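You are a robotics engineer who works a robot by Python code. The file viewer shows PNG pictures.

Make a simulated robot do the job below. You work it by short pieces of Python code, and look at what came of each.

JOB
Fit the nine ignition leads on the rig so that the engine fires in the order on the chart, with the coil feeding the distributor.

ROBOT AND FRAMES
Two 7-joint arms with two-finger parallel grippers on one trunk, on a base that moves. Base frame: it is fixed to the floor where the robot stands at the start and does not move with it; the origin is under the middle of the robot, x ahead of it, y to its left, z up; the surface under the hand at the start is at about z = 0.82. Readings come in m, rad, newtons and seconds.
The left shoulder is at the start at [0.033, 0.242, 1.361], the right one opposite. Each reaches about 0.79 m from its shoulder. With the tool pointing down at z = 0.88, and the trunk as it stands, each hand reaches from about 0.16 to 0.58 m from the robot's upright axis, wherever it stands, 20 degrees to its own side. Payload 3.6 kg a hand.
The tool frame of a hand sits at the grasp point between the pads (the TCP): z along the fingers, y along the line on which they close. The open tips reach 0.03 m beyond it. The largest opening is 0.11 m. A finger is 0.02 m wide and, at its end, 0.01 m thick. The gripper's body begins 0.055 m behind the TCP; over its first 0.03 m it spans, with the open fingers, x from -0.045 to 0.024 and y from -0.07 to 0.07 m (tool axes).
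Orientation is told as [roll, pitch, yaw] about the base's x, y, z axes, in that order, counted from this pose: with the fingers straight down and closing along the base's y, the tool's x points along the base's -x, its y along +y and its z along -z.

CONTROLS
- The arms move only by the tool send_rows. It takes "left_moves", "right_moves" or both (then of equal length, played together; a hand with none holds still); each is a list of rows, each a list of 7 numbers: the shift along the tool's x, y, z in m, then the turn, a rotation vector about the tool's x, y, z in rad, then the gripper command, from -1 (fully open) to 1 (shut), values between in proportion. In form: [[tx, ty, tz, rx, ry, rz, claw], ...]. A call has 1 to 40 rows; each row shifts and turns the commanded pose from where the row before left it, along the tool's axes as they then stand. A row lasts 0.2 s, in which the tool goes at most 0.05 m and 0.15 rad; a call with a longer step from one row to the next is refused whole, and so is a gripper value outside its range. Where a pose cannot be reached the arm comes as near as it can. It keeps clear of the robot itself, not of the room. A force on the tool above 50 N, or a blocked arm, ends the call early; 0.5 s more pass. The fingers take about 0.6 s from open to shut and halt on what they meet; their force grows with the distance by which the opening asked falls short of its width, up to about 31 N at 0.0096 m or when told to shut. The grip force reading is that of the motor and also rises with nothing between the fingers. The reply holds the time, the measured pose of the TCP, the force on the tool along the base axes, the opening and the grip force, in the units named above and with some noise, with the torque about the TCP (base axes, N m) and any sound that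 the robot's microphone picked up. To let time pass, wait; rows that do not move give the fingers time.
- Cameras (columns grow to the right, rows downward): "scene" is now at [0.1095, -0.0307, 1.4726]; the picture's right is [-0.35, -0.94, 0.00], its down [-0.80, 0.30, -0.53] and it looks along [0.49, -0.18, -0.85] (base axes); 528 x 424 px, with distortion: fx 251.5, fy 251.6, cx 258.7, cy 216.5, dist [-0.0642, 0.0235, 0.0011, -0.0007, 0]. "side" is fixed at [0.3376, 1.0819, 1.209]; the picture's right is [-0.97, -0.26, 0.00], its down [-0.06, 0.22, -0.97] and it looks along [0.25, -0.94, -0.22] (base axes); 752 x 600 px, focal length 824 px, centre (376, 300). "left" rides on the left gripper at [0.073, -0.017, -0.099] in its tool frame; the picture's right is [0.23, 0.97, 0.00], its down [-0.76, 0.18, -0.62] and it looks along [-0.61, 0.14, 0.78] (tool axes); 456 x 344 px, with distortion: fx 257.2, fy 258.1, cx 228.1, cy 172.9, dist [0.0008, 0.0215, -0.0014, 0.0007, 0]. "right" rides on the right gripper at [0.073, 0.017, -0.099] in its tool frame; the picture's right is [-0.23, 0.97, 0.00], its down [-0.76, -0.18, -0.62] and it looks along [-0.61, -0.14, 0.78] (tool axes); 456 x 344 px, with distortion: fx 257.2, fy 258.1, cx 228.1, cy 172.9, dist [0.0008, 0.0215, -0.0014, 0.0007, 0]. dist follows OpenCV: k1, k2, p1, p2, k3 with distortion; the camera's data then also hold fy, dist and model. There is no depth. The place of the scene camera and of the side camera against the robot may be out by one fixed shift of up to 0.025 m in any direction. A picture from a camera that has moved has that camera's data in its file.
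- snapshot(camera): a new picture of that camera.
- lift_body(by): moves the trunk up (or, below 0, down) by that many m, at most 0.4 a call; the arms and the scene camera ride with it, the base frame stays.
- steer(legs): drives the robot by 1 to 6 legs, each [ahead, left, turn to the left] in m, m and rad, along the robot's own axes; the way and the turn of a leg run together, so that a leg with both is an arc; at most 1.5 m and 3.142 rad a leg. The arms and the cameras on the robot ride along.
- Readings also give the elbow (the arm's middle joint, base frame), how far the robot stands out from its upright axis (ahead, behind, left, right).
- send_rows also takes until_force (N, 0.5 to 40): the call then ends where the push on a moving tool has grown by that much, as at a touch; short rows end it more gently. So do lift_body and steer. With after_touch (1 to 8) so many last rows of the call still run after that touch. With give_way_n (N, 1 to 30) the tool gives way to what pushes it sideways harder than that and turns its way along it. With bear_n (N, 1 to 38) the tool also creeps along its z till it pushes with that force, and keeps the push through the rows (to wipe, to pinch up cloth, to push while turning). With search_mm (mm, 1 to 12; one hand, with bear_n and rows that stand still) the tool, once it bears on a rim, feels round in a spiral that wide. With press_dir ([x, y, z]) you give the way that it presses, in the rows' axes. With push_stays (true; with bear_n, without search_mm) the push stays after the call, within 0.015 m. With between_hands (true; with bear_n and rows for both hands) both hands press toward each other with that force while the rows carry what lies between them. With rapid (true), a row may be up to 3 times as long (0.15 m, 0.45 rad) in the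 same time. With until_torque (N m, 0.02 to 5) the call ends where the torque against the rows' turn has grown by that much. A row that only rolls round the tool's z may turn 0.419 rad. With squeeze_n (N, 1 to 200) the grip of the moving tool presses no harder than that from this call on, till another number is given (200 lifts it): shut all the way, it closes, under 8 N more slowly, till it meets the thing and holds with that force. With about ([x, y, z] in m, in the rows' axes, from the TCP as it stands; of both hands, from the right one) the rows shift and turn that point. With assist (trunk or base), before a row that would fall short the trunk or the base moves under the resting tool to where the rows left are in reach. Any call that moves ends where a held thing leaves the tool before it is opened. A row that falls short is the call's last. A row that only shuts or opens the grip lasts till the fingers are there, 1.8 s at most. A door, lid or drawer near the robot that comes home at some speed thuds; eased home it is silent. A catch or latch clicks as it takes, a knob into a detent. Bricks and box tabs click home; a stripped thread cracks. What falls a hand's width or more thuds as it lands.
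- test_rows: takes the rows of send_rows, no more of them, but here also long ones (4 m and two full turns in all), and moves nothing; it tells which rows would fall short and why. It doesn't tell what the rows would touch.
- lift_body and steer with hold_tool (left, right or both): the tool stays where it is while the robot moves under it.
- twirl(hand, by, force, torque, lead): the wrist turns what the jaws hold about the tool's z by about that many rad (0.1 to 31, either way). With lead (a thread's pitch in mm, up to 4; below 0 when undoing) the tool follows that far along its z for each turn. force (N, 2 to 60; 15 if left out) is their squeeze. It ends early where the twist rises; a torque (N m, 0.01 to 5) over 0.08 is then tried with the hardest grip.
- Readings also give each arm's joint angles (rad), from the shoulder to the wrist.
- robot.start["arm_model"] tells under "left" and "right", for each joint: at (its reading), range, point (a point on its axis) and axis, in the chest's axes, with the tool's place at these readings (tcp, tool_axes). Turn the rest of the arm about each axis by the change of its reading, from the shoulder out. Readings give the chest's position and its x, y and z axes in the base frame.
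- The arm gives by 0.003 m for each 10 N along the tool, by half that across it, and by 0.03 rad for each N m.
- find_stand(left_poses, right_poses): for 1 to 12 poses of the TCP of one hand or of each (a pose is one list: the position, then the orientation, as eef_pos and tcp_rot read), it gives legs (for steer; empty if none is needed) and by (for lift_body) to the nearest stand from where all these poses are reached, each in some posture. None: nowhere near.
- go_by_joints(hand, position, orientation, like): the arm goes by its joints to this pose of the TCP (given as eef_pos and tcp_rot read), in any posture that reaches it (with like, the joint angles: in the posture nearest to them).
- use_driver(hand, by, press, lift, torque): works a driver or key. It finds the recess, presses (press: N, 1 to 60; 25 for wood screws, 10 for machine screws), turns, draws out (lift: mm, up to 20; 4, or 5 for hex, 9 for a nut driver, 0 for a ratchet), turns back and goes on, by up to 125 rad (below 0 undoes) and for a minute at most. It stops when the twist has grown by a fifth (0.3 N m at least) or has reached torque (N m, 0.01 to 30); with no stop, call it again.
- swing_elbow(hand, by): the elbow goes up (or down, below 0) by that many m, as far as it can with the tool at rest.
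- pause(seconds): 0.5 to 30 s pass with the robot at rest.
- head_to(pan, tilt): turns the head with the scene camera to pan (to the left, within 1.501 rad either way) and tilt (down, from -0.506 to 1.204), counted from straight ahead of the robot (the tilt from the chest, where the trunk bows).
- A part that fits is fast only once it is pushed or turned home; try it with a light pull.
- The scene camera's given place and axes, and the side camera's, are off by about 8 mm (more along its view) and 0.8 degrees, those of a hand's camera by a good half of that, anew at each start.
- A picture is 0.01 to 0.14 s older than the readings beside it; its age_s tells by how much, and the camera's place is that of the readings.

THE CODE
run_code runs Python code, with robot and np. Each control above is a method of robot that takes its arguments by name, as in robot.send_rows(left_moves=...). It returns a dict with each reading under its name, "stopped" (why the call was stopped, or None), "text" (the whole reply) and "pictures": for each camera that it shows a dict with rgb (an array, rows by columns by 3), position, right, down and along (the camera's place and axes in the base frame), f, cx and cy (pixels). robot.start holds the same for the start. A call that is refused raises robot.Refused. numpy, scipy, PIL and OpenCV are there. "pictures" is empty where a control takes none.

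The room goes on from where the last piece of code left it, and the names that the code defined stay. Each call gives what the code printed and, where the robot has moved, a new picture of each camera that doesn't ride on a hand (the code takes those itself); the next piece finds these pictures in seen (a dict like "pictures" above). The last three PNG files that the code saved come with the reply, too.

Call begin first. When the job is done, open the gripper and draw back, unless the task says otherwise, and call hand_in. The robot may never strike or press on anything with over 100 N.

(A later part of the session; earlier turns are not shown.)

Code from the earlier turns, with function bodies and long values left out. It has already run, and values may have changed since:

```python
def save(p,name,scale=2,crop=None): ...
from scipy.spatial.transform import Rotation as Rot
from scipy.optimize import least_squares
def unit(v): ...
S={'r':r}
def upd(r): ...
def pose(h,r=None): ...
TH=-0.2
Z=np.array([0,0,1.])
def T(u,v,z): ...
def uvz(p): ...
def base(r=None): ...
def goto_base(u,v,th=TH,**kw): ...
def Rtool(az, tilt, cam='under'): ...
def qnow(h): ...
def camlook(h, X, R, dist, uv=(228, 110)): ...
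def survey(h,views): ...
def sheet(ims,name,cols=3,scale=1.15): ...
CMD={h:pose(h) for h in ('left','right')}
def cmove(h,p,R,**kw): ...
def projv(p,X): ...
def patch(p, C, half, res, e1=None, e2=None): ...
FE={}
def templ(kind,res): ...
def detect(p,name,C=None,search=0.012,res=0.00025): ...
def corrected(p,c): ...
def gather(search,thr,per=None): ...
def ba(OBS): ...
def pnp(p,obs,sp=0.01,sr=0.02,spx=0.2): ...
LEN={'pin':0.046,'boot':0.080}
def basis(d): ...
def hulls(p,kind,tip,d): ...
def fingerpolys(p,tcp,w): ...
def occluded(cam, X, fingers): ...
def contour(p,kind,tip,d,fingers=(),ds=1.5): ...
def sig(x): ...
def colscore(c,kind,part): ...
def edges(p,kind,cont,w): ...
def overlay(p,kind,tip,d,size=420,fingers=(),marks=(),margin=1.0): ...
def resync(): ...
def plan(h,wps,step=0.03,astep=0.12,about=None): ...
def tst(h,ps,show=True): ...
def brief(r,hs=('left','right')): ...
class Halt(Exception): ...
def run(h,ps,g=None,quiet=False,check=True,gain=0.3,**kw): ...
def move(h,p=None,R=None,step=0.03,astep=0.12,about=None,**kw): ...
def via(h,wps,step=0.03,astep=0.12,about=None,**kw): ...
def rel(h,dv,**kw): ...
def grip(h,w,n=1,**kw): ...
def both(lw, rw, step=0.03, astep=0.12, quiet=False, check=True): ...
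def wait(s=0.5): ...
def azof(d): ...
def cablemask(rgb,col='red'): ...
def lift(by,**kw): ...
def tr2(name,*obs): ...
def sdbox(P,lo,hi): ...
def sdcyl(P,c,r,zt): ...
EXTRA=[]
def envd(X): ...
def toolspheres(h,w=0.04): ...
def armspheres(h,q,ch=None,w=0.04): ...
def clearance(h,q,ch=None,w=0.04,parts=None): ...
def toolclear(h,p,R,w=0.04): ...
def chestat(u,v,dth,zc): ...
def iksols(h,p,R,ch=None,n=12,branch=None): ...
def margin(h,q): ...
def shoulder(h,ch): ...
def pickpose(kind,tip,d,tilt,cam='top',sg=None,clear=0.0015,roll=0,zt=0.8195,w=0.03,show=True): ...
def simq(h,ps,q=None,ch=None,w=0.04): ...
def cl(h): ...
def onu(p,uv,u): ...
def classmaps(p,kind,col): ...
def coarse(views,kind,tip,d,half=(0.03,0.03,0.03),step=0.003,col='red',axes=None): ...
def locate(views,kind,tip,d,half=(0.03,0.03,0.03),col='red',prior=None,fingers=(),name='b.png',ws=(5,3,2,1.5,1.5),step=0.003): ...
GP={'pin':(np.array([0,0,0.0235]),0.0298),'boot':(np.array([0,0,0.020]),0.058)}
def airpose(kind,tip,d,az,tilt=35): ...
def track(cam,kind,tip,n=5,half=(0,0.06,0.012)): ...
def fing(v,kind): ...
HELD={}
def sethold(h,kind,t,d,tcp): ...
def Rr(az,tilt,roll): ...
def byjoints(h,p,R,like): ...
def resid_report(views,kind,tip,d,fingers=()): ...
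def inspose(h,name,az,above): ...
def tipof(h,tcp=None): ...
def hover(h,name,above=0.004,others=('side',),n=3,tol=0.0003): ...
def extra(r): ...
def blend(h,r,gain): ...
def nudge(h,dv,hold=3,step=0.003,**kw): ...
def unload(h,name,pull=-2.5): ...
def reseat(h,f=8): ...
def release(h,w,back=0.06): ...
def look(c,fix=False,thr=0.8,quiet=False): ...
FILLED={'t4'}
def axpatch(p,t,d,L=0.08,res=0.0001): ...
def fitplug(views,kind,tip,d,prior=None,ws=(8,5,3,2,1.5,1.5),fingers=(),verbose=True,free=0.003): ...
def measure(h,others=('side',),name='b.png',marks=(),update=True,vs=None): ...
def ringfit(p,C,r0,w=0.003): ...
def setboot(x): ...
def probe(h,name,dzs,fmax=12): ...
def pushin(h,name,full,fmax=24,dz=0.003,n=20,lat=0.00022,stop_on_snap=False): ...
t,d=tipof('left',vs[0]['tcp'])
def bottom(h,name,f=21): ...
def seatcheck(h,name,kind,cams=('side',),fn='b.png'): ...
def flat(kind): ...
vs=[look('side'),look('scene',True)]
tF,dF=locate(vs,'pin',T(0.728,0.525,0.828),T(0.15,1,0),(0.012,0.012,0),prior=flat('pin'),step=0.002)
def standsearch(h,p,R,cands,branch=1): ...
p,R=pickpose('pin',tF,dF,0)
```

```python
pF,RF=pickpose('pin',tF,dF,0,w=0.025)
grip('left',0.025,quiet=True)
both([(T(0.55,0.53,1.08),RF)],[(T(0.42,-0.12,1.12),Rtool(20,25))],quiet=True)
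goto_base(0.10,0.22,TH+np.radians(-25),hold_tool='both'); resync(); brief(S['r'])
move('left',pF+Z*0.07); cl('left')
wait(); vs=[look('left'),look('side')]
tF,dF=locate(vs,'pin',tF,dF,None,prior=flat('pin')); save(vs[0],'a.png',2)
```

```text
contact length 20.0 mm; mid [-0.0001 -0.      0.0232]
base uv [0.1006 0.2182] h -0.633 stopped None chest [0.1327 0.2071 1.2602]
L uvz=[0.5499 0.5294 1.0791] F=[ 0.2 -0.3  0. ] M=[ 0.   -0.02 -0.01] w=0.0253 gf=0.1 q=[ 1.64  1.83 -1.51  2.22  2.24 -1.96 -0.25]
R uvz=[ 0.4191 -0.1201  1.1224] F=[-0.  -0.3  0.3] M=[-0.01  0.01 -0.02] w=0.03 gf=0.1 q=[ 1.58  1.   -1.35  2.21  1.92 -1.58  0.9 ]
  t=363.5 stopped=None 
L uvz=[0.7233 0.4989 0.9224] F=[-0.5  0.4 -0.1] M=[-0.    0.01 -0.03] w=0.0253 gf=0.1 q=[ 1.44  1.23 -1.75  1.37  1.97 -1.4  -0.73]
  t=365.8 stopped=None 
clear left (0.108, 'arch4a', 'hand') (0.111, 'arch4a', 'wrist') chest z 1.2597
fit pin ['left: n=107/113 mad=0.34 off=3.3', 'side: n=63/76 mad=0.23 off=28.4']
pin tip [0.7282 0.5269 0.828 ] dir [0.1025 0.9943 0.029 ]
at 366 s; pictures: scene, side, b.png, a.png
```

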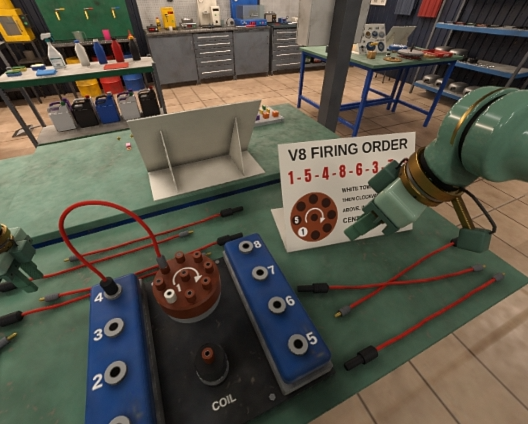

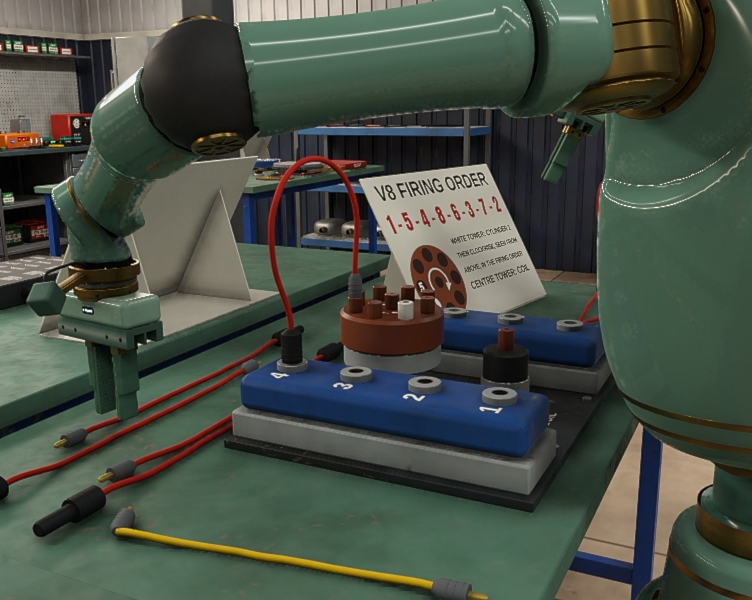

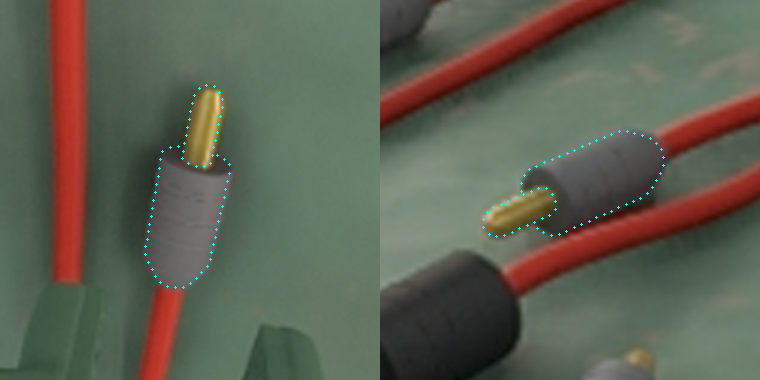

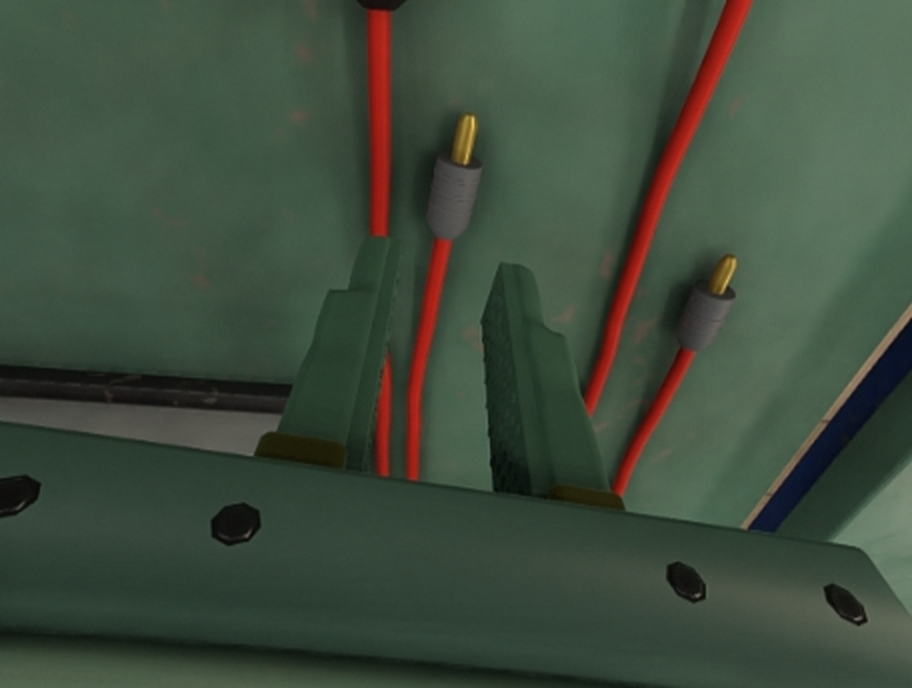

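```python
def fitplug(views,kind,tip,d,prior=None,ws=(8,5,3,2,1.5,1.5),fingers=(),verbose=True,free=0.002):
    tip=np.array(tip,float); d=unit(d); cen=LEN[kind]/2; nv=len(views)
    rays=[unit(tip-d*cen*0.6-p['position']) for p in views]; dist=[np.linalg.norm(tip-p['position']) for p in views]
    wv=[min(1.0,0.25+dd/p['f']/0.0015) for dd,p in zip(dist,views)]; off=np.zeros(nv)
    def sh(i,o): q=dict(views[i]); q['position']=views[i]['position']+rays[i]*o; return q
    for p in views:
        if 'f32' not in p: p['f32']=p['rgb'].astype('f4')
    for w in ws:
        data=[]
        for i,p in enumerate(views):
            q=sh(i,off[i]); own=[(t+rays[i]*off[i],R,ww) if 'tcp' in p and np.linalg.norm(t-p['tcp'][0])<1e-6 else (t,R,ww) for t,R,ww in fingers]
            cont=contour(q,kind,tip,d,own)
            if len(cont[0])<3: continue
            E,wt=edges(q,kind,cont,w*max(1,0.0008/(dist[i]/p['f']))**0.5); data.append((i,cont[0],cont[2],E,wt))
        a,b=basis(d); c0=tip-d*cen
        def tr(x):
            Rr=Rot.from_rotvec(a*x[3]+b*x[4]).as_matrix(); return Rr,c0+x[:3]
        def res(x):
            Rr,c=tr(x); r=np.concatenate([((projv(views[i],(X-c0)@Rr.T+c-rays[i]*x[5+i])-E)*N).sum(1)*wt*wv[i]/max(0.35,w/4) for i,X,N,E,wt in data])
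            out=[np.sign(r)*1.5*np.sqrt(np.log1p((r/1.5)**2))*0.7,x[:3]/0.02,x[3:5]/0.5,x[5:]/free]
            if prior: out.append(prior(c+Rr@d*cen,Rr@d))
            return np.concatenate(out)
        s=least_squares(res,np.r_[np.zeros(5),off],x_scale=[.001]*3+[.03]*2+[.001]*nv,max_nfev=20); Rr,c=tr(s.x); d=unit(Rr@d); tip=c+d*cen; off=s.x[5:]
    for i,p in enumerate(views): p['off']=rays[i]*off[i]
    if verbose:
        print('fit',kind,[f"{views[i].get('cam')}: n={int((wt>0.3).sum())}/{len(wt)} mad={np.median(np.abs(((projv(sh(i,off[i]),X)-E)*N).sum(1))[wt>0.3]) if (wt>0.3).any() else -1:.2f} off={off[i]*1000:.1f}" for i,X,N,E,wt in data])
    return tip,d
def tablegrip(h,p,R):
    move(h,p+Z*0.015,R,step=0.015,quiet=True)
    r=move(h,p,R,step=0.004,until_force=5)
    r=grip(h,0); return r
pF,RF=pickpose('pin',tF,dF,0,w=0.025)
tablegrip('left',pF,RF)
wps=[(T(0.74,0.51,1.0),Rr(-25,5,65)),(T(0.76,0.50,1.2),Rr(-15,50,120)),(T(0.76,0.47,1.38),Rr(-10,85,175))]
simq('left',plan('left',wps))
via('left',wps,step=0.02)
```

```text
contact length 20.0 mm; mid [-0.0001 -0.      0.0238]
L uvz=[0.7267 0.4972 0.8507] F=[-0.3  0.9  1.1] M=[-0.01 -0.   -0.02] w=0.0253 gf=0.0 q=[ 1.27  1.12 -1.74  1.22  1.92 -1.19 -0.81]
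  t=368.7 stopped=None 
L uvz=[0.7247 0.4977 0.8525] F=[ 0.3 -0.  -0.3] M=[ 0.04  0.02 -0.02] w=0.0146 gf=30.8 q=[ 1.27  1.12 -1.74  1.21  1.92 -1.2  -0.8 ]
  t=369.3 stopped=None 
sim left clear (0.063, 'table', 'hand') margin 0.45 err 0.0 q [ 1.9   1.61 -1.32  2.06  1.03 -1.06 -1.85]
L uvz=[0.7601 0.4701 1.3799] F=[ 0.2  0.1 -0.9] M=[-0.01  0.03 -0.03] w=0.0146 gf=31.5 q=[ 1.76  1.61 -1.18  2.05  1.03 -1.05 -1.85]
  t=375.6 stopped=None
at 376 s; pictures: scene, side
```

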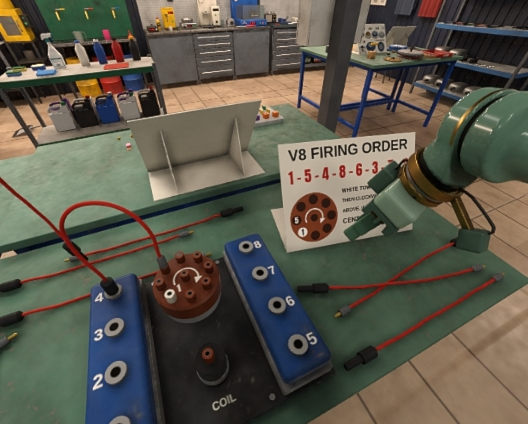

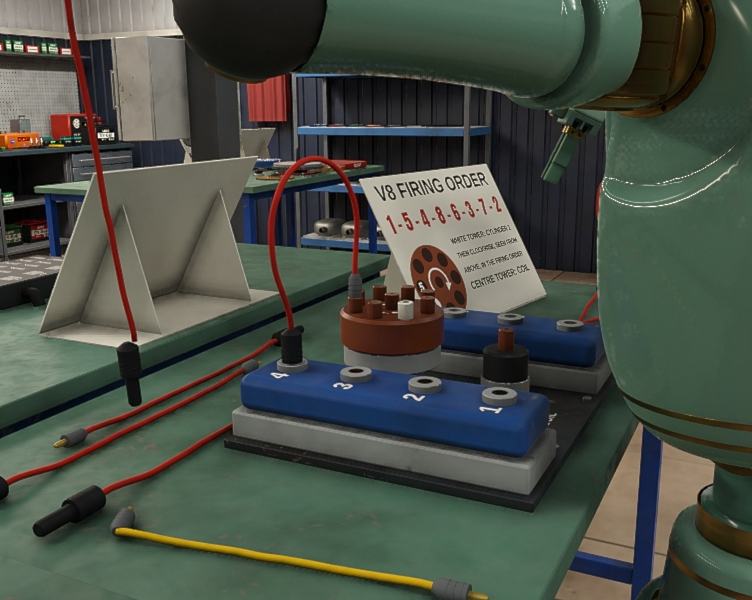

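```python
lift(0.13)
move('left',T(0.68,0.45,1.66),Rr(-25,88,180),step=0.02,quiet=True)
goto_base(0.03,0.1675,TH,hold_tool='both'); resync(); brief(S['r'])
via('left',[(T(0.56,0.36,1.70),Rr(-35,88,180)),(T(0.50,0.15,1.70),Rr(-45,88,180))],step=0.015)
upd(robot.head_to(pan=0,tilt=0.75))
wait(20)
vs=[look('side'),look('scene',True)]
tb,db=locate(vs,'boot',CMD['left'][0]+CMD['left'][1][:,2]*0.025-Z*0.515,-Z,(0.04,0.04,0.03),step=0.004)
```

```text
chest [0.1116 0.2152 1.3876] tilt -0.0277 stopped None
base uv [0.0314 0.1647] h -0.2 stopped None chest [0.0416 0.1683 1.3862]
L uvz=[0.6808 0.4497 1.6605] F=[-0.1 -0.2 -0.5] M=[-0.01 -0.01  0.03] w=0.0146 gf=31.0 q=[ 1.76  0.61 -0.72  1.11  1.56 -1.08 -2.9 ]
R uvz=[ 0.4202 -0.1216  1.2524] F=[-0.1  0.1 -0.4] M=[ 0.03 -0.   -0.02] w=0.03 gf=0.0 q=[ 1.46  1.34 -1.27  2.32  1.88 -1.62  1.12]
  t=390.8 stopped=None 
L uvz=[0.499  0.1498 1.7005] F=[-0.2 -0.6  0.2] M=[0.05 0.01 0.02] w=0.0146 gf=31.0 q=[ 1.93  0.32 -0.87  1.61  1.42 -1.24 -2.14]
  t=397.0 stopped=None 
scene fix t1 w1 w5 w2 w6 w3 w7 w8 [ 0.1 -0.6 -0.5] maxerr 0.06
coarse score 4.16 shift [-0.004  0.004 -0.006]
fit boot ['side: n=85/106 mad=0.32 off=-1.7', 'scene: n=52/56 mad=0.09 off=-0.8']
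boot tip [0.5151 0.1321 1.181 ] dir [ 0.0232 -0.0287 -0.9993]
at 418 s; pictures: scene, side, b.png
```

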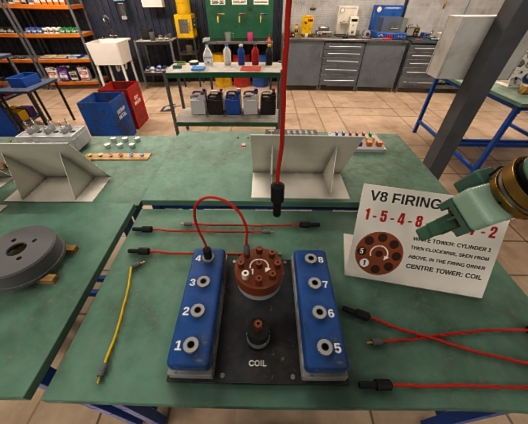

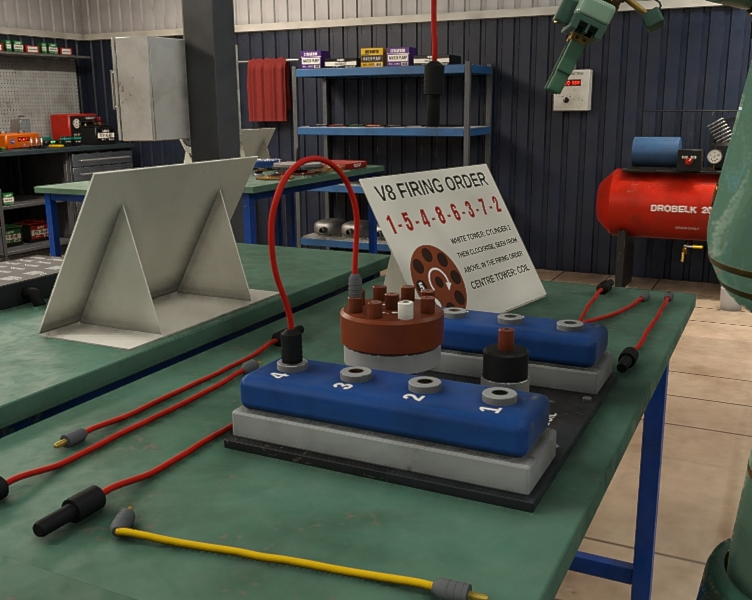

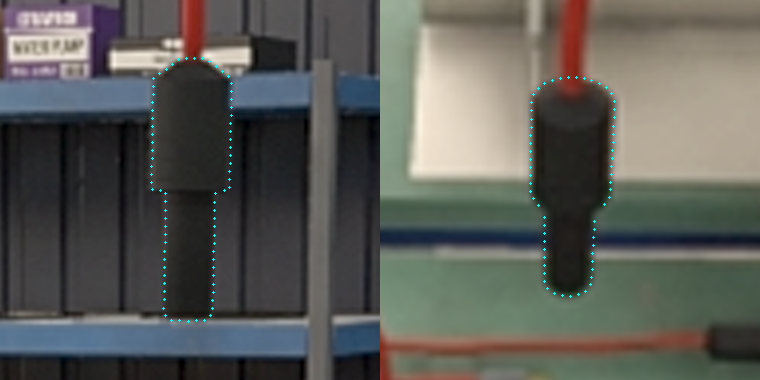

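```python
GP['pin']=(np.array([0,0,0.023]),0.031)
def airgrab(h,kind,t,d,az,tilt=35,col='red'):
    sg=1 if h=='left' else -1
    pa,Ra=airpose(kind,t,d,az,tilt); fw=unit([Ra[0,2],Ra[1,2],0]); wo={'pin':0.05,'boot':0.06}[kind]
    grip(h,wo,quiet=True)
    via(h,[(pa-fw*0.06+T(0,sg*0.07,0.02),Ra),(pa-fw*0.048,Ra)],quiet=True); wait(1)
    for i in range(4):
        vs=[look(h,True,quiet=True),look('side')]; t0=t
        t,d=locate(vs,kind,t,d,None,name=None,col=col)
        if np.linalg.norm(t-t0)<(0.0025 if i==0 else 0.0012): break
        wait(5)
    else: raise Halt('plug not at rest')
    pa,Ra=airpose(kind,t,d,az,tilt)
    move(h,pa,Ra,step=0.012,quiet=True)
    grip(h,{'pin':0.026,'boot':0.034}[kind],2,quiet=True); r=grip(h,0); wait(0.5)
    vs=[look(h,True),look('side')]
    sethold(h,kind,t,d,vs[0]['tcp']); HELD[h][1][1]=0; HELD[h][2][1]=0
    return measure(h,vs=vs)
airgrab('right','boot',tb,db,25)
```

```text
right no fix
fit boot ['right: n=148/159 mad=0.24 off=-1.4', 'side: n=84/106 mad=0.45 off=0.9']
boot tip [0.5162 0.1329 1.1797] dir [ 0.0318 -0.0306 -0.999 ]
R uvz=[0.5018 0.1311 1.2528] F=[-0.3 -0.4  0. ] M=[-0.   -0.04  0.02] w=0.0234 gf=31.0 q=[ 1.51  0.48 -1.4   2.    1.52 -1.73  1.58]
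  t=425.3 stopped=None 
right no fix
in hand right ('boot', array([ 0.0323, -0.0007,  0.066 ]), array([ 0.5729, -0.0023,  0.8196])) angle 35.0
fit boot ['right: n=162/165 mad=0.32 off=-3.3', 'side: n=70/85 mad=0.53 off=0.1']
in hand right ('boot', array([0.032 , 0.0007, 0.0661]), array([0.5741, 0.0021, 0.8188])) angle 35.0
at 426 s; pictures: scene, side, b.png
```

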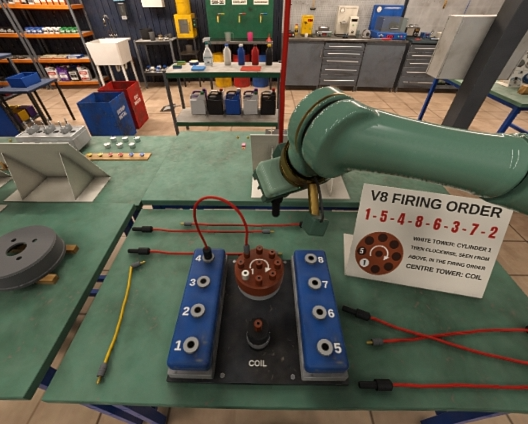

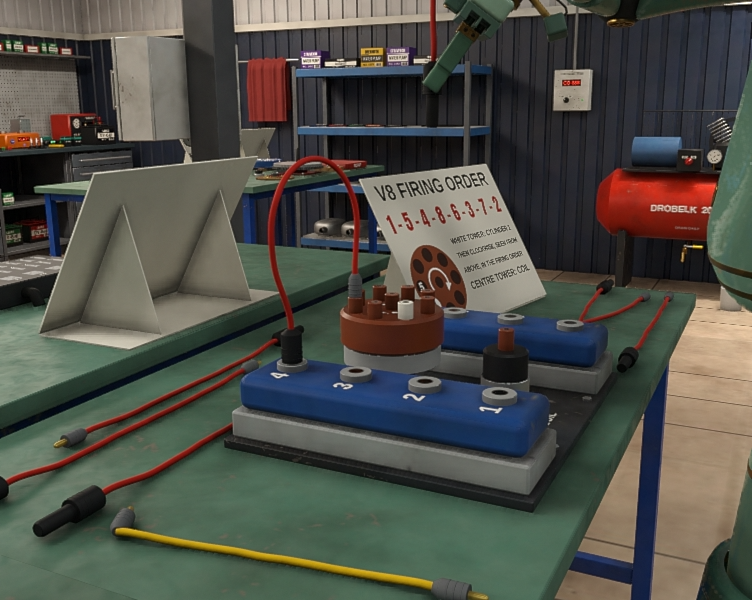

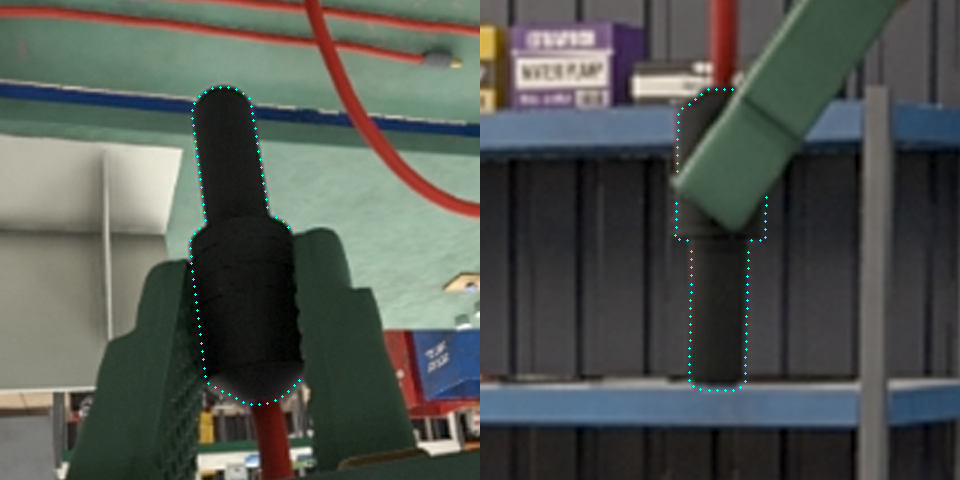

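```python
def swap(hold):
    sg=1 if hold=='left' else -1; oth='right' if hold=='left' else 'left'
    def W(u,v,z,az,tl,ro): return (T(u,0.1675+sg*(v-0.1675),z+0.125),Rr(sg*az,tl,sg*ro))
    hw=[W(0.52,0.30,1.20,-15,60,25),W(0.54,0.29,1.38,-15,80,105),W(0.595,0.16,1.55,-20,90,180)]
    ow=[W(0.54,0.04,1.42,45,70,205),W(0.55,0,1.27,45,55,235),W(0.53,0.08,1.175,45,50,265)]
    both(*((hw,ow) if hold=='left' else (ow,hw)),step=0.02,astep=0.1)
    c1=look('scene'); save(c1,'a.png',1.3)
    grip(oth,0.07,3,quiet=True); HELD.pop(oth,None)
    rel(oth,-CMD[oth][1][:,2]*0.07+T(0.0,-0.05*sg,0),step=0.02,quiet=True)
    via(oth,[W(0.46,-0.12,1.17,30,35,300),W(0.46,-0.14,1.15,25,35,360)])
swap('right')
wait(18)
vs=[look('side'),look('scene',True)]
tp,dp=locate(vs,'pin',CMD['right'][0]-CMD['right'][1][:,2]*0.07-Z*0.46,-Z,(0.04,0.04,0.03),step=0.003)
```

```text
L uvz=[0.5296 0.255  1.2996] F=[-0.5 -0.1  0.4] M=[0.01 0.06 0.01] w=0.0146 gf=30.7 q=[ 1.34  0.76 -1.14  2.01  1.5  -1.27 -0.86]
R uvz=[0.5932 0.1763 1.6742] F=[ 0.5 -0.1 -1.1] M=[ 0.   -0.02  0.  ] w=0.0238 gf=30.9 q=[ 2.22  0.3  -1.49  1.44  1.12 -1.11 -1.66]
  t=434.3 stopped=None 
L uvz=[0.4604 0.4757 1.2757] F=[-0.1  0.4  1.3] M=[-0.01 -0.02  0.  ] w=0.0702 gf=0.0 q=[ 1.35  1.38 -1.15  2.21  1.8  -1.4   0.82]
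  t=442.5 stopped=None 
scene fix t1 w1 w5 w2 w6 w3 w7 w8 [ 0.1 -0.8 -0.5] maxerr 0.06
coarse score 6.16 shift [-0.016  0.002 -0.006]
fit pin ['side: n=66/66 mad=0.38 off=0.6', 'scene: n=31/36 mad=0.18 off=0.5']
pin tip [0.5105 0.1552 1.2104] dir [-0.0381  0.024  -0.999 ]
at 461 s; pictures: scene, side, a.png, b.png
```

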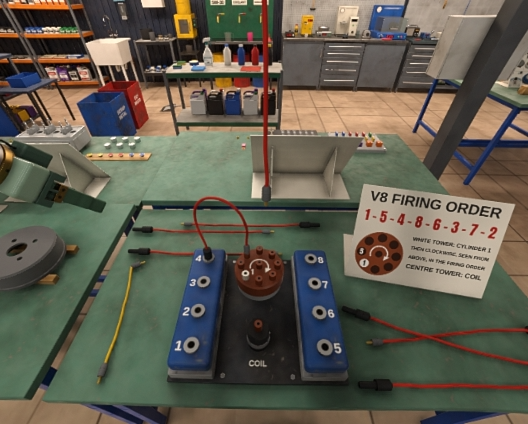

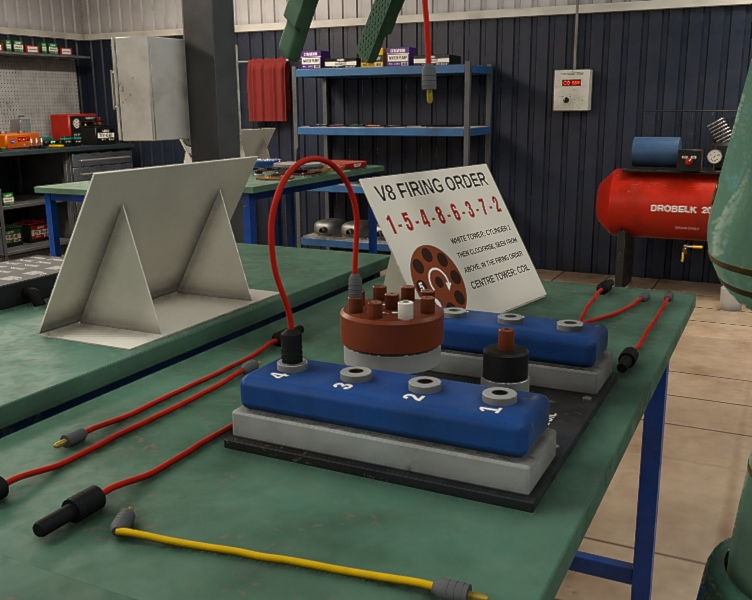

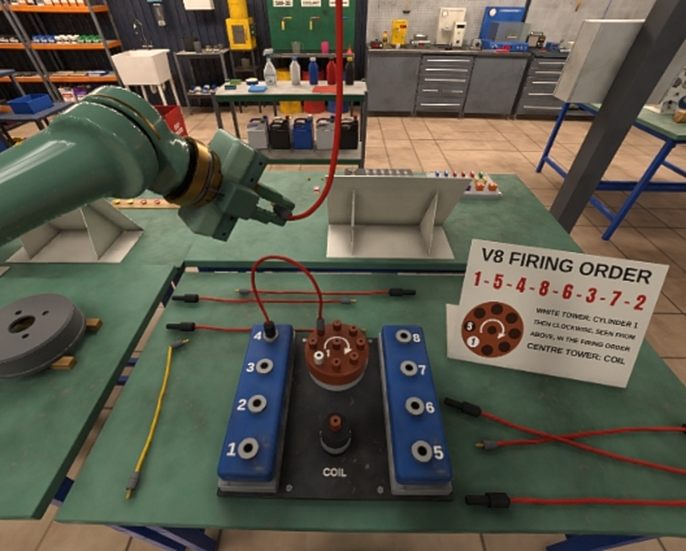

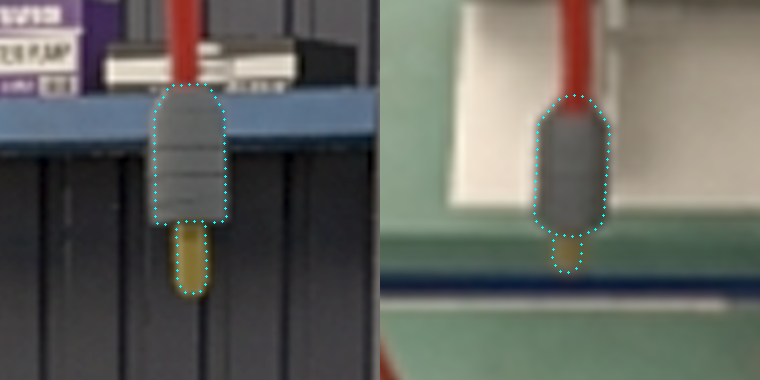

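```python
airgrab('left','pin',tp,dp,-20)
pl,Rl=inspose('left','t8',8,0.02); pm=pl+T(-0.03,-0.0,0)
rw=[(T(0.58,0.05,1.55),Rr(20,85,-140)),(T(0.58,-0.04,1.33),Rr(20,70,-80))]
lw=[(T(0.50,0.16,1.22),Rtool(-10,35)),(pm+Z*0.04,Rl)]
both(lw,rw,step=0.02,astep=0.1)
move('left',pm,Rl,step=0.015); wait(0.5)
t,d=measure('left',marks=[FE['t8']]); print(uvz(t-FE['t8'])*1000,uvz(d))
```

```text
fit pin ['left: n=96/106 mad=0.19 off=3.1', 'side: n=66/66 mad=0.42 off=0.7']
pin tip [0.5126 0.153  1.2093] dir [-0.0134 -0.004  -0.9999]
fit pin ['left: n=95/106 mad=0.19 off=3.2', 'side: n=66/66 mad=0.42 off=0.6']
pin tip [0.5126 0.1529 1.2093] dir [-0.0107 -0.0044 -0.9999]
L uvz=[0.5009 0.1582 1.2583] F=[ 0.2  0.5 -0.5] M=[ 0.04 -0.01 -0.04] w=0.0157 gf=31.3 q=[ 1.58  0.32 -1.46  1.88  1.56 -1.75  1.76]
  t=472.9 stopped=None 
left no fix
in hand left ('pin', array([ 0.0176, -0.0009,  0.0473]), array([ 0.5756, -0.0052,  0.8177])) angle 35.1
fit pin ['left: n=80/107 mad=0.15 off=2.2', 'side: n=39/40 mad=0.19 off=0.2']
in hand left ('pin', array([ 0.0171, -0.    ,  0.0472]), array([ 0.5724, -0.0004,  0.8199])) angle 34.9
L uvz=[0.5644 0.1659 1.079 ] F=[ 0.2 -0.7 -0.9] M=[ 0.02 -0.03 -0.01] w=0.0157 gf=31.1 q=[ 1.29  0.12 -1.66  1.4   1.16 -1.64  2.07]
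R uvz=[ 0.5801 -0.0404  1.3297] F=[ 0.2 -0.9  0. ] M=[-0.02 -0.04 -0.03] w=0.0236 gf=30.9 q=[ 1.43  1.06 -1.35  2.1   0.84 -0.95 -0.11]
  t=478.1 stopped=None 
L uvz=[0.5638 0.1656 1.0381] F=[ 0.4 -0.2  0.3] M=[ 0.   -0.02 -0.01] w=0.0157 gf=31.0 q=[ 1.23  0.09 -1.7   1.32  1.06 -1.55  2.05]
  t=479.3 stopped=None 
left fix t1 t5 t6 tc [ 0.2 -0.  -1.9] maxerr 0.13
fit pin ['left: n=72/107 mad=0.14 off=2.5', 'side: n=27/28 mad=0.28 off=0.2']
in hand left ('pin', array([0.0166, 0.0001, 0.0483]), array([0.5793, 0.001 , 0.8151])) angle 35.4
[-29.6957   0.6764  19.7199] [-0.0072  0.0017 -1.    ]
at 480 s; pictures: scene, side, b.png
```

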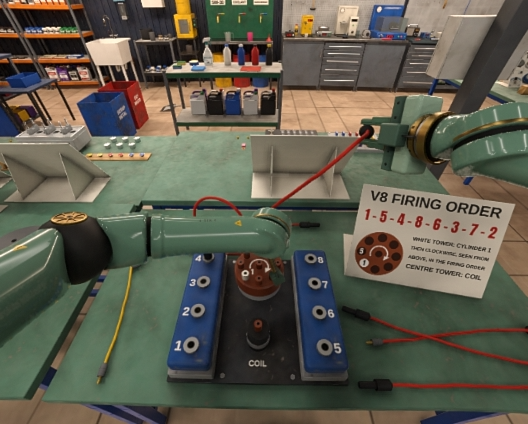

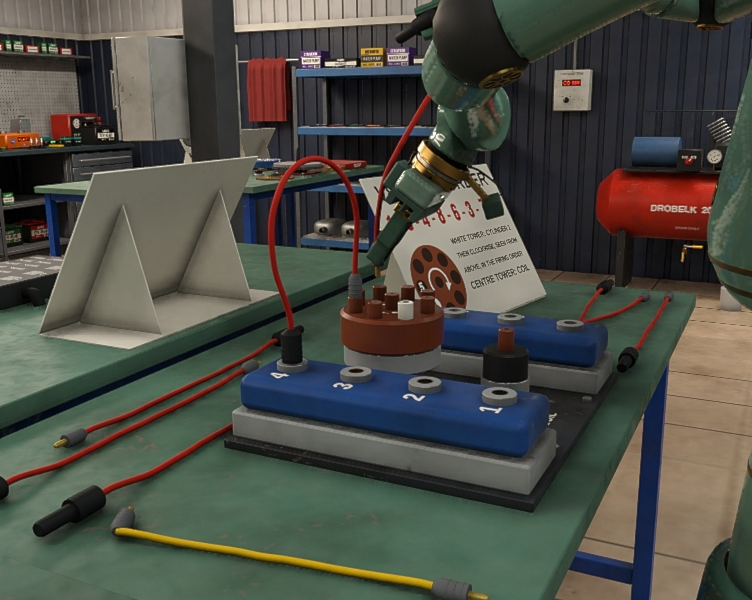

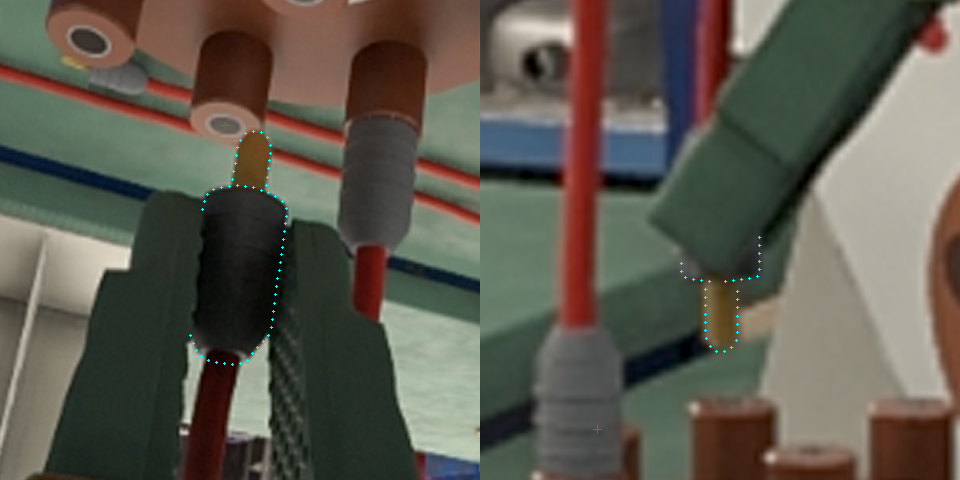

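```python
def align(h,name,above,n=3,tol=0.0005,others=(),fn='b.png'):
    for i in range(n):
        wait(0.5)
        if others: t,d=measure(h,others,marks=[FE[name]],name=fn)
        else:
            v=look(h,True); t,d=tipof(h,v['tcp']); S['vs']=[v]
            if fn: save(overlay(v,HELD[h][0],t,d,480,fing(v,HELD[h][0]),[FE[name]],1.1),fn,1)
        e=FE[name]+Z*above-t; ang=np.degrees(np.arccos(-d[2]))
        print(' -> err mm',(uvz(e)*1000).round(2),'tilt',ang.round(2))
        if (np.linalg.norm(e[:2])<tol and ang<1.2) or i==n-1: break
        p,R=CMD[h]; Q=Rot.from_rotvec(np.cross(d,-Z)).as_matrix() if ang>0.9 else np.eye(3); tl=HELD[h][1]; p1=p+R@tl+e-Q@R@tl
        via(h,[(p1+Z*0.004,Q@R),(p1,Q@R)],quiet=True,gain=0,check=False,step=0.01)
    return e
e=align('left','t8',0.005,n=4)
```

```text
left fix t1 t5 t6 tc [ 0.3 -0.  -2. ] maxerr 0.13
 -> err mm [ 29.73  -0.57 -14.74] tilt 0.43
left fix t5 t8 t6 tc [-0.3  1.5 -1.1] maxerr 0.08
 -> err mm [-0.07  0.13 -0.15] tilt 0.34
at 482 s; pictures: scene, side, b.png
```

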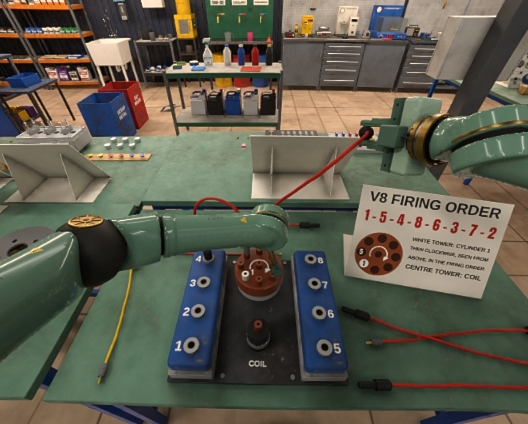

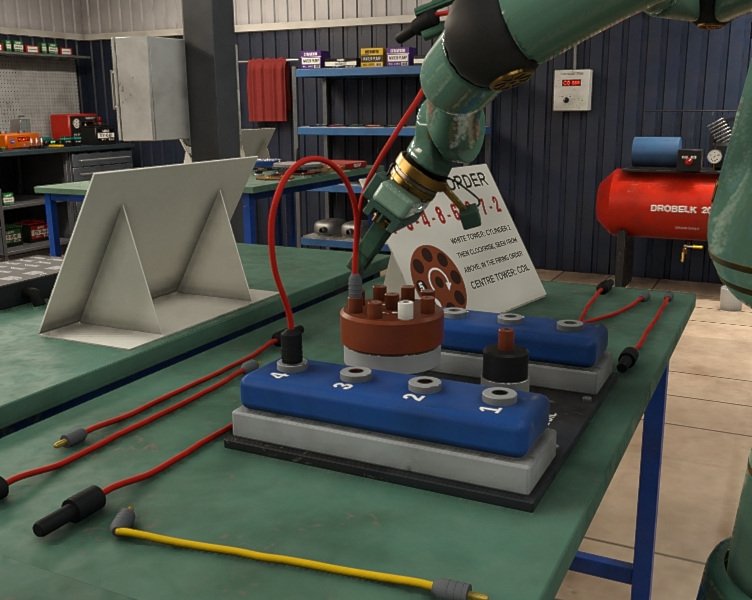

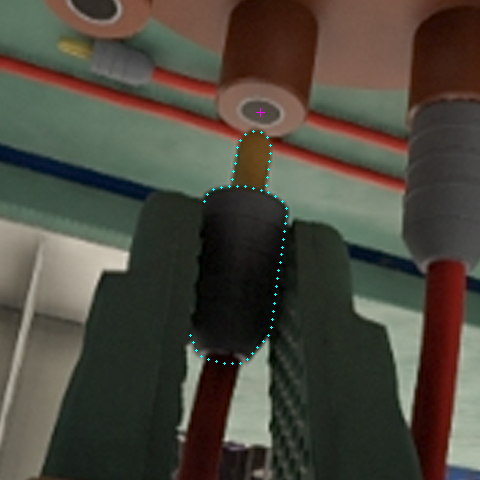

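```python
FULL={'pin':0.016,'boot':0.04}
def enter(h,name,above):
    kind=HELD[h][0]; free={'pin':0.004,'boot':0.009}[kind]
    r,F=nudge(h,-Z*(above+free),3,step=0.002,until_force=5); e=uvz(tipof(h,pose(h))[0]-FE[name])*1000
    print('enter',e.round(1),'F',F.round(1),r['stopped'],extra(r))
    if (r['stopped'] or F[2]>3.5) and e[2]>-2.5: nudge(h,Z*0.004); raise Halt('on the rim')
def insert(h,name,above,w=None):
    kind=HELD[h][0]; enter(h,name,above)
    sn,F,e=pushin(h,name,FULL[kind],dz=0.003 if kind=='pin' else 0.004,n=22)
    if not sn: raise Halt('no snap')
    bottom(h,name,18 if kind=='pin' else 21); unload(h,name); reseat(h)
    FILLED.add(name); release(h,w or {'pin':0.025,'boot':0.038}[kind]); HELD.pop(h)
insert('left','t8',0.005)
seatcheck('left','t8','pin',cams=())
```

```text
enter [ 0.1 -0.7 -4.5] F [0.9 1.3 1.7] None 
  tip-hole [ 0.4  0.  -6.2] F [-1.6  2.3  5.1] M [ 0.19 -0.03  0.01]  
  tip-hole [ 1.3  0.2 -9. ] F [ 1.9 -0.2  4.2] M [ 0.03 -0.17 -0.02]  
  tip-hole [  1.2  -0.6 -10.7] F [-0.6  0.5  7.5] M [ 0.14 -0.15  0.  ]  
  tip-hole [  1.2   0.2 -11.9] F [ 1.2  1.8 10.7] M [ 0.15 -0.23  0.02]  
  tip-hole [  0.3   0.3 -15.6] F [-2.3  2.6 10.1] M [ 0.15 -0.13  0.04]  heard: snap
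  tip-hole [  1.9  -0.5 -15.9] F [-1.3  1.4 11.9] M [ 0.16 -0.21  0.02]  
  tip-hole [  2.   -0.5 -16. ] F [-0.8 -0.2 20.6] M [ 0.13 -0.37  0.04]  
  up: depth -16.0 F [ 0.7  0.  12.1] 
  up: depth -16.0 F [ 0.9 -0.3  3.3] 
  up: depth -15.9 F [ 2.1 -1.5  0.1] 
  up: depth -15.9 F [ 1.5 -3.  -1. ] 
  up: depth -15.8 F [ 1.2 -1.8  0.7] 
  up: depth -15.8 F [ 2.8 -3.2 -2.9] 
  reseat F [ 0.1 -1.8 11.4] 
  eased F [ 0.8 -2.2  9.6]
L uvz=[0.5939 0.1645 1.0028] F=[0.2 0.  0.2] M=[ 0.04 -0.02 -0.02] w=0.0253 gf=0.0 q=[ 1.17  0.01 -1.71  1.06  0.96 -1.35  1.9 ]
  t=503.1 stopped=None 
  opened F [0.2 0.  0.2] cmd-meas [-0.9  2.4 -4. ] 
L uvz=[0.5393 0.1585 1.048 ] F=[ 0.7 -0.3 -0.3] M=[-0.    0.01  0.03] w=0.0253 gf=0.0 q=[ 1.21  0.1  -1.68  1.43  1.08 -1.66  2.14]
  t=506.5 stopped=None 
left fix t1 t5 t6 t3 tc [1.  1.3 0. ] maxerr 0.09
fit pin ['left: n=65/91 mad=0.41 off=0.9']
SEAT t8 [ -0.3935  -0.5647 -15.3396] [ 0.0315 -0.0017 -0.9995]
at 507 s; pictures: scene, side, b.png
```

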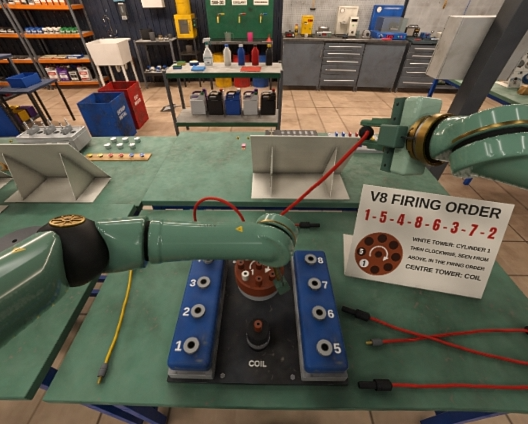

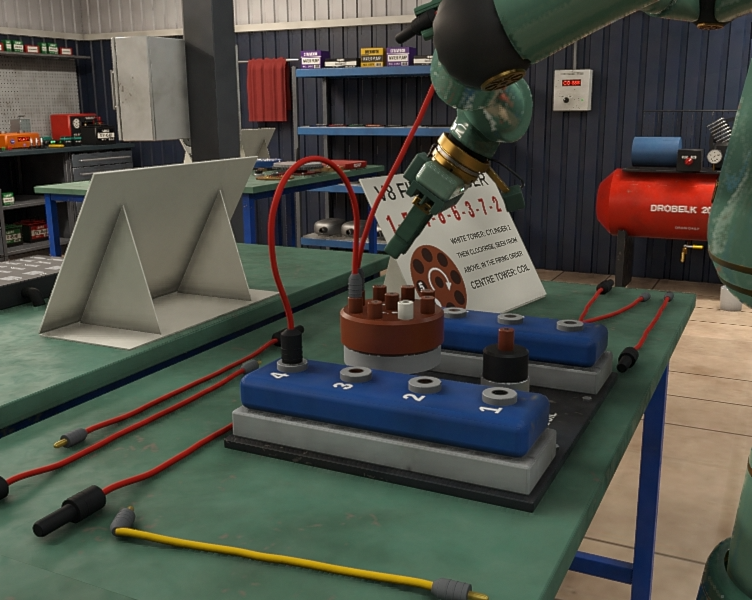

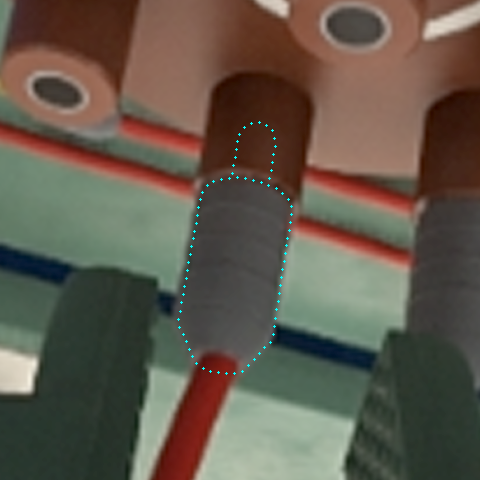

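```python
def reseat(h,f=7):
    for i in range(8):
        r,F=nudge(h,-Z*0.002,2)
        if F[2]>f: break
    F1=F[2]
    for i in range(4):
        r,F=nudge(h,Z*0.0015,2)
        if F[2]<4.5: break
    print('  reseat',F1.round(1),'eased',F.round(1),extra(r))
LPARK=(T(0.42,0.42,1.28),Rtool(-20,35)); RPARK=(T(0.42,-0.10,1.28),Rtool(20,35))
via('left',[(T(0.46,0.18,1.13),None),LPARK],quiet=True)
pr,Rr_=inspose('right','w8',12,0.035)
wps=[(T(0.61,-0.03,1.2),Rr(15,50,-35)),(pr+T(0.0,-0.01,0.06),Rr_),(pr,Rr_)]
simq('right',plan('right',wps))
via('right',wps,step=0.02,astep=0.08)
e=align('right','w8',0.035,others=('side',))
```

```text
sim right clear (0.09, 'dist', 'hand') margin 0.44 err 0.0 q [ 0.99  0.55 -1.33  1.45  0.93 -1.13  1.14]
R uvz=[0.6036 0.0103 1.0219] F=[-0.1 -0.1 -0.2] M=[-0.04  0.   -0.03] w=0.0235 gf=31.0 q=[ 0.99  0.55 -1.33  1.45  0.93 -1.13  1.14]
  t=515.6 stopped=None 
right fix w8 [-0.5 -0.8 -0.5] maxerr 0.01
fit boot ['right: n=139/165 mad=0.43 off=-4.0', 'side: n=60/65 mad=0.12 off=-0.2']
in hand right ('boot', array([0.0322, 0.0002, 0.0662]), array([ 0.5797, -0.0045,  0.8148])) angle 35.4
 -> err mm [0.09 0.07 1.94] tilt 0.81
at 516 s; pictures: scene, side, b.png
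```

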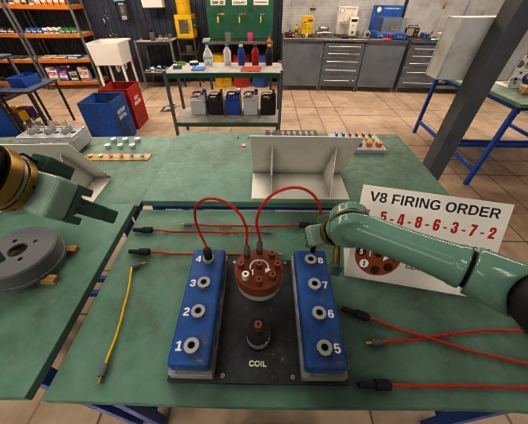

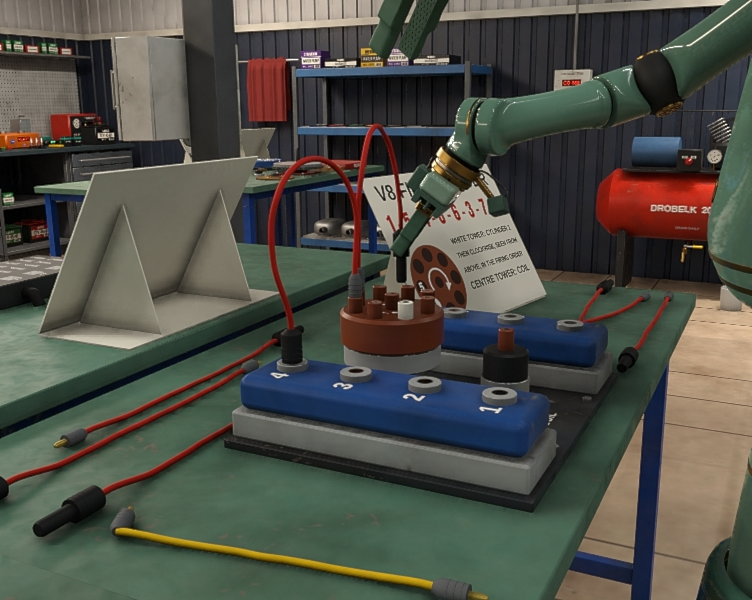

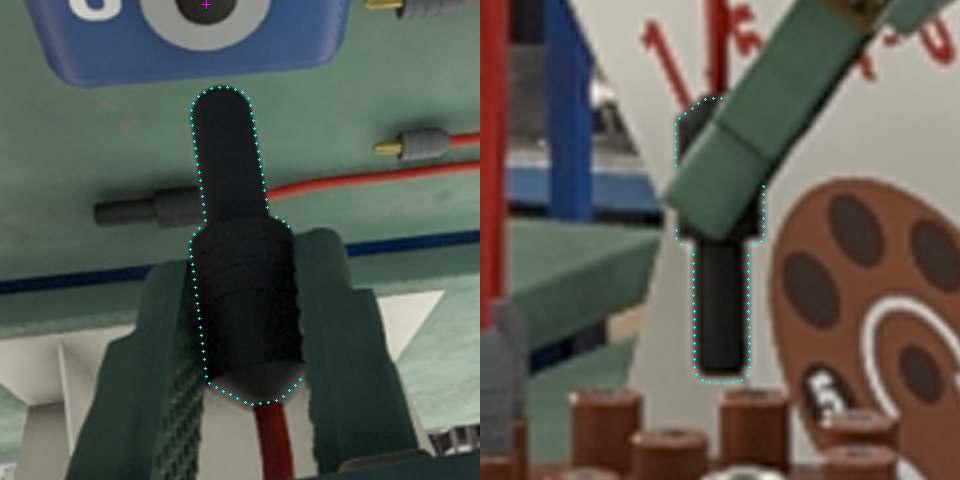

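```python
rel('right',-Z*0.02,step=0.01,gain=0,quiet=True)
insert('right','w8',0.013)
seatcheck('right','w8','boot',cams=())
via('right',[(T(0.48,-0.03,1.10),None),RPARK],quiet=True)
```

```text
enter [-1. -1. -8.] F [1.2 2.3 1.3] None 
  tip-hole [ -1.2  -0.1 -10.8] F [ 0.7 -0.5  0.2] M [ 0.06 -0.08  0.01]  
  tip-hole [ -1.2  -0.  -15.1] F [ 1.7 -0.3  1. ] M [ 0.05 -0.07  0.01]  
  tip-hole [ -1.3  -0.9 -18.5] F [ 1.  -1.   4.6] M [-0.01 -0.09 -0.02]  
  tip-hole [ -1.3  -0.4 -21. ] F [-0.4 -1.   4.8] M [ 0.01 -0.04 -0.01]  
  tip-hole [  0.3   0.7 -22.4] F [-1.2 -1.5  8.1] M [ 0.01 -0.05 -0.01]  
  tip-hole [ -1.5  -0.  -24.7] F [ 0.9 -2.  13.9] M [ 0.05 -0.18 -0.04]  
  tip-hole [ -0.2   0.2 -30.9] F [-0.4  0.3  9.6] M [ 0.09 -0.08 -0.01]  
  tip-hole [ -0.2  -0.5 -34.1] F [-0.9  0.7 10.5] M [ 0.05 -0.04 -0.01]  
  tip-hole [ -1.   -0.3 -38.3] F [-1.8  0.5  8.8] M [ 0.1  -0.09 -0.02]  
  tip-hole [ -0.1   0.1 -40.8] F [ 0.2 -1.3 13.4] M [ 0.09 -0.1  -0.03]  heard: snap
  tip-hole [  0.    0.3 -40.8] F [-0.5 -2.1 21.9] M [ 0.12 -0.08 -0.02]  
  up: depth -40.8 F [ 0.6 -0.6 14.3] 
  up: depth -40.8 F [ 1.1 -1.3  4.7] 
  up: depth -40.8 F [2.2 1.1 0.4] 
  up: depth -40.7 F [ 2.5  2.2 -0.8] 
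  up: depth -40.7 F [ 2.9  1.7 -3.7] 
  reseat 7.4 eased [2.5 0.5 1.7] 
  opened F [-0.2 -0.2  0.3] cmd-meas [ 1.5  0.1 -0.3] 
R uvz=[ 0.5492 -0.0019  0.9947] F=[ 0.  -0.1  0. ] M=[ 0.01 -0.02 -0.02] w=0.0383 gf=0.0 q=[ 0.86  0.66 -1.32  1.64  0.8  -1.15  1.26]
  t=545.1 stopped=None 
right no fix
fit boot ['right: n=74/143 mad=0.17 off=0.4']
SEAT w8 [ -0.2141  -0.1647 -39.1672] [ 0.0218  0.0001 -0.9998]
at 549 s; pictures: scene, side, b.png
```

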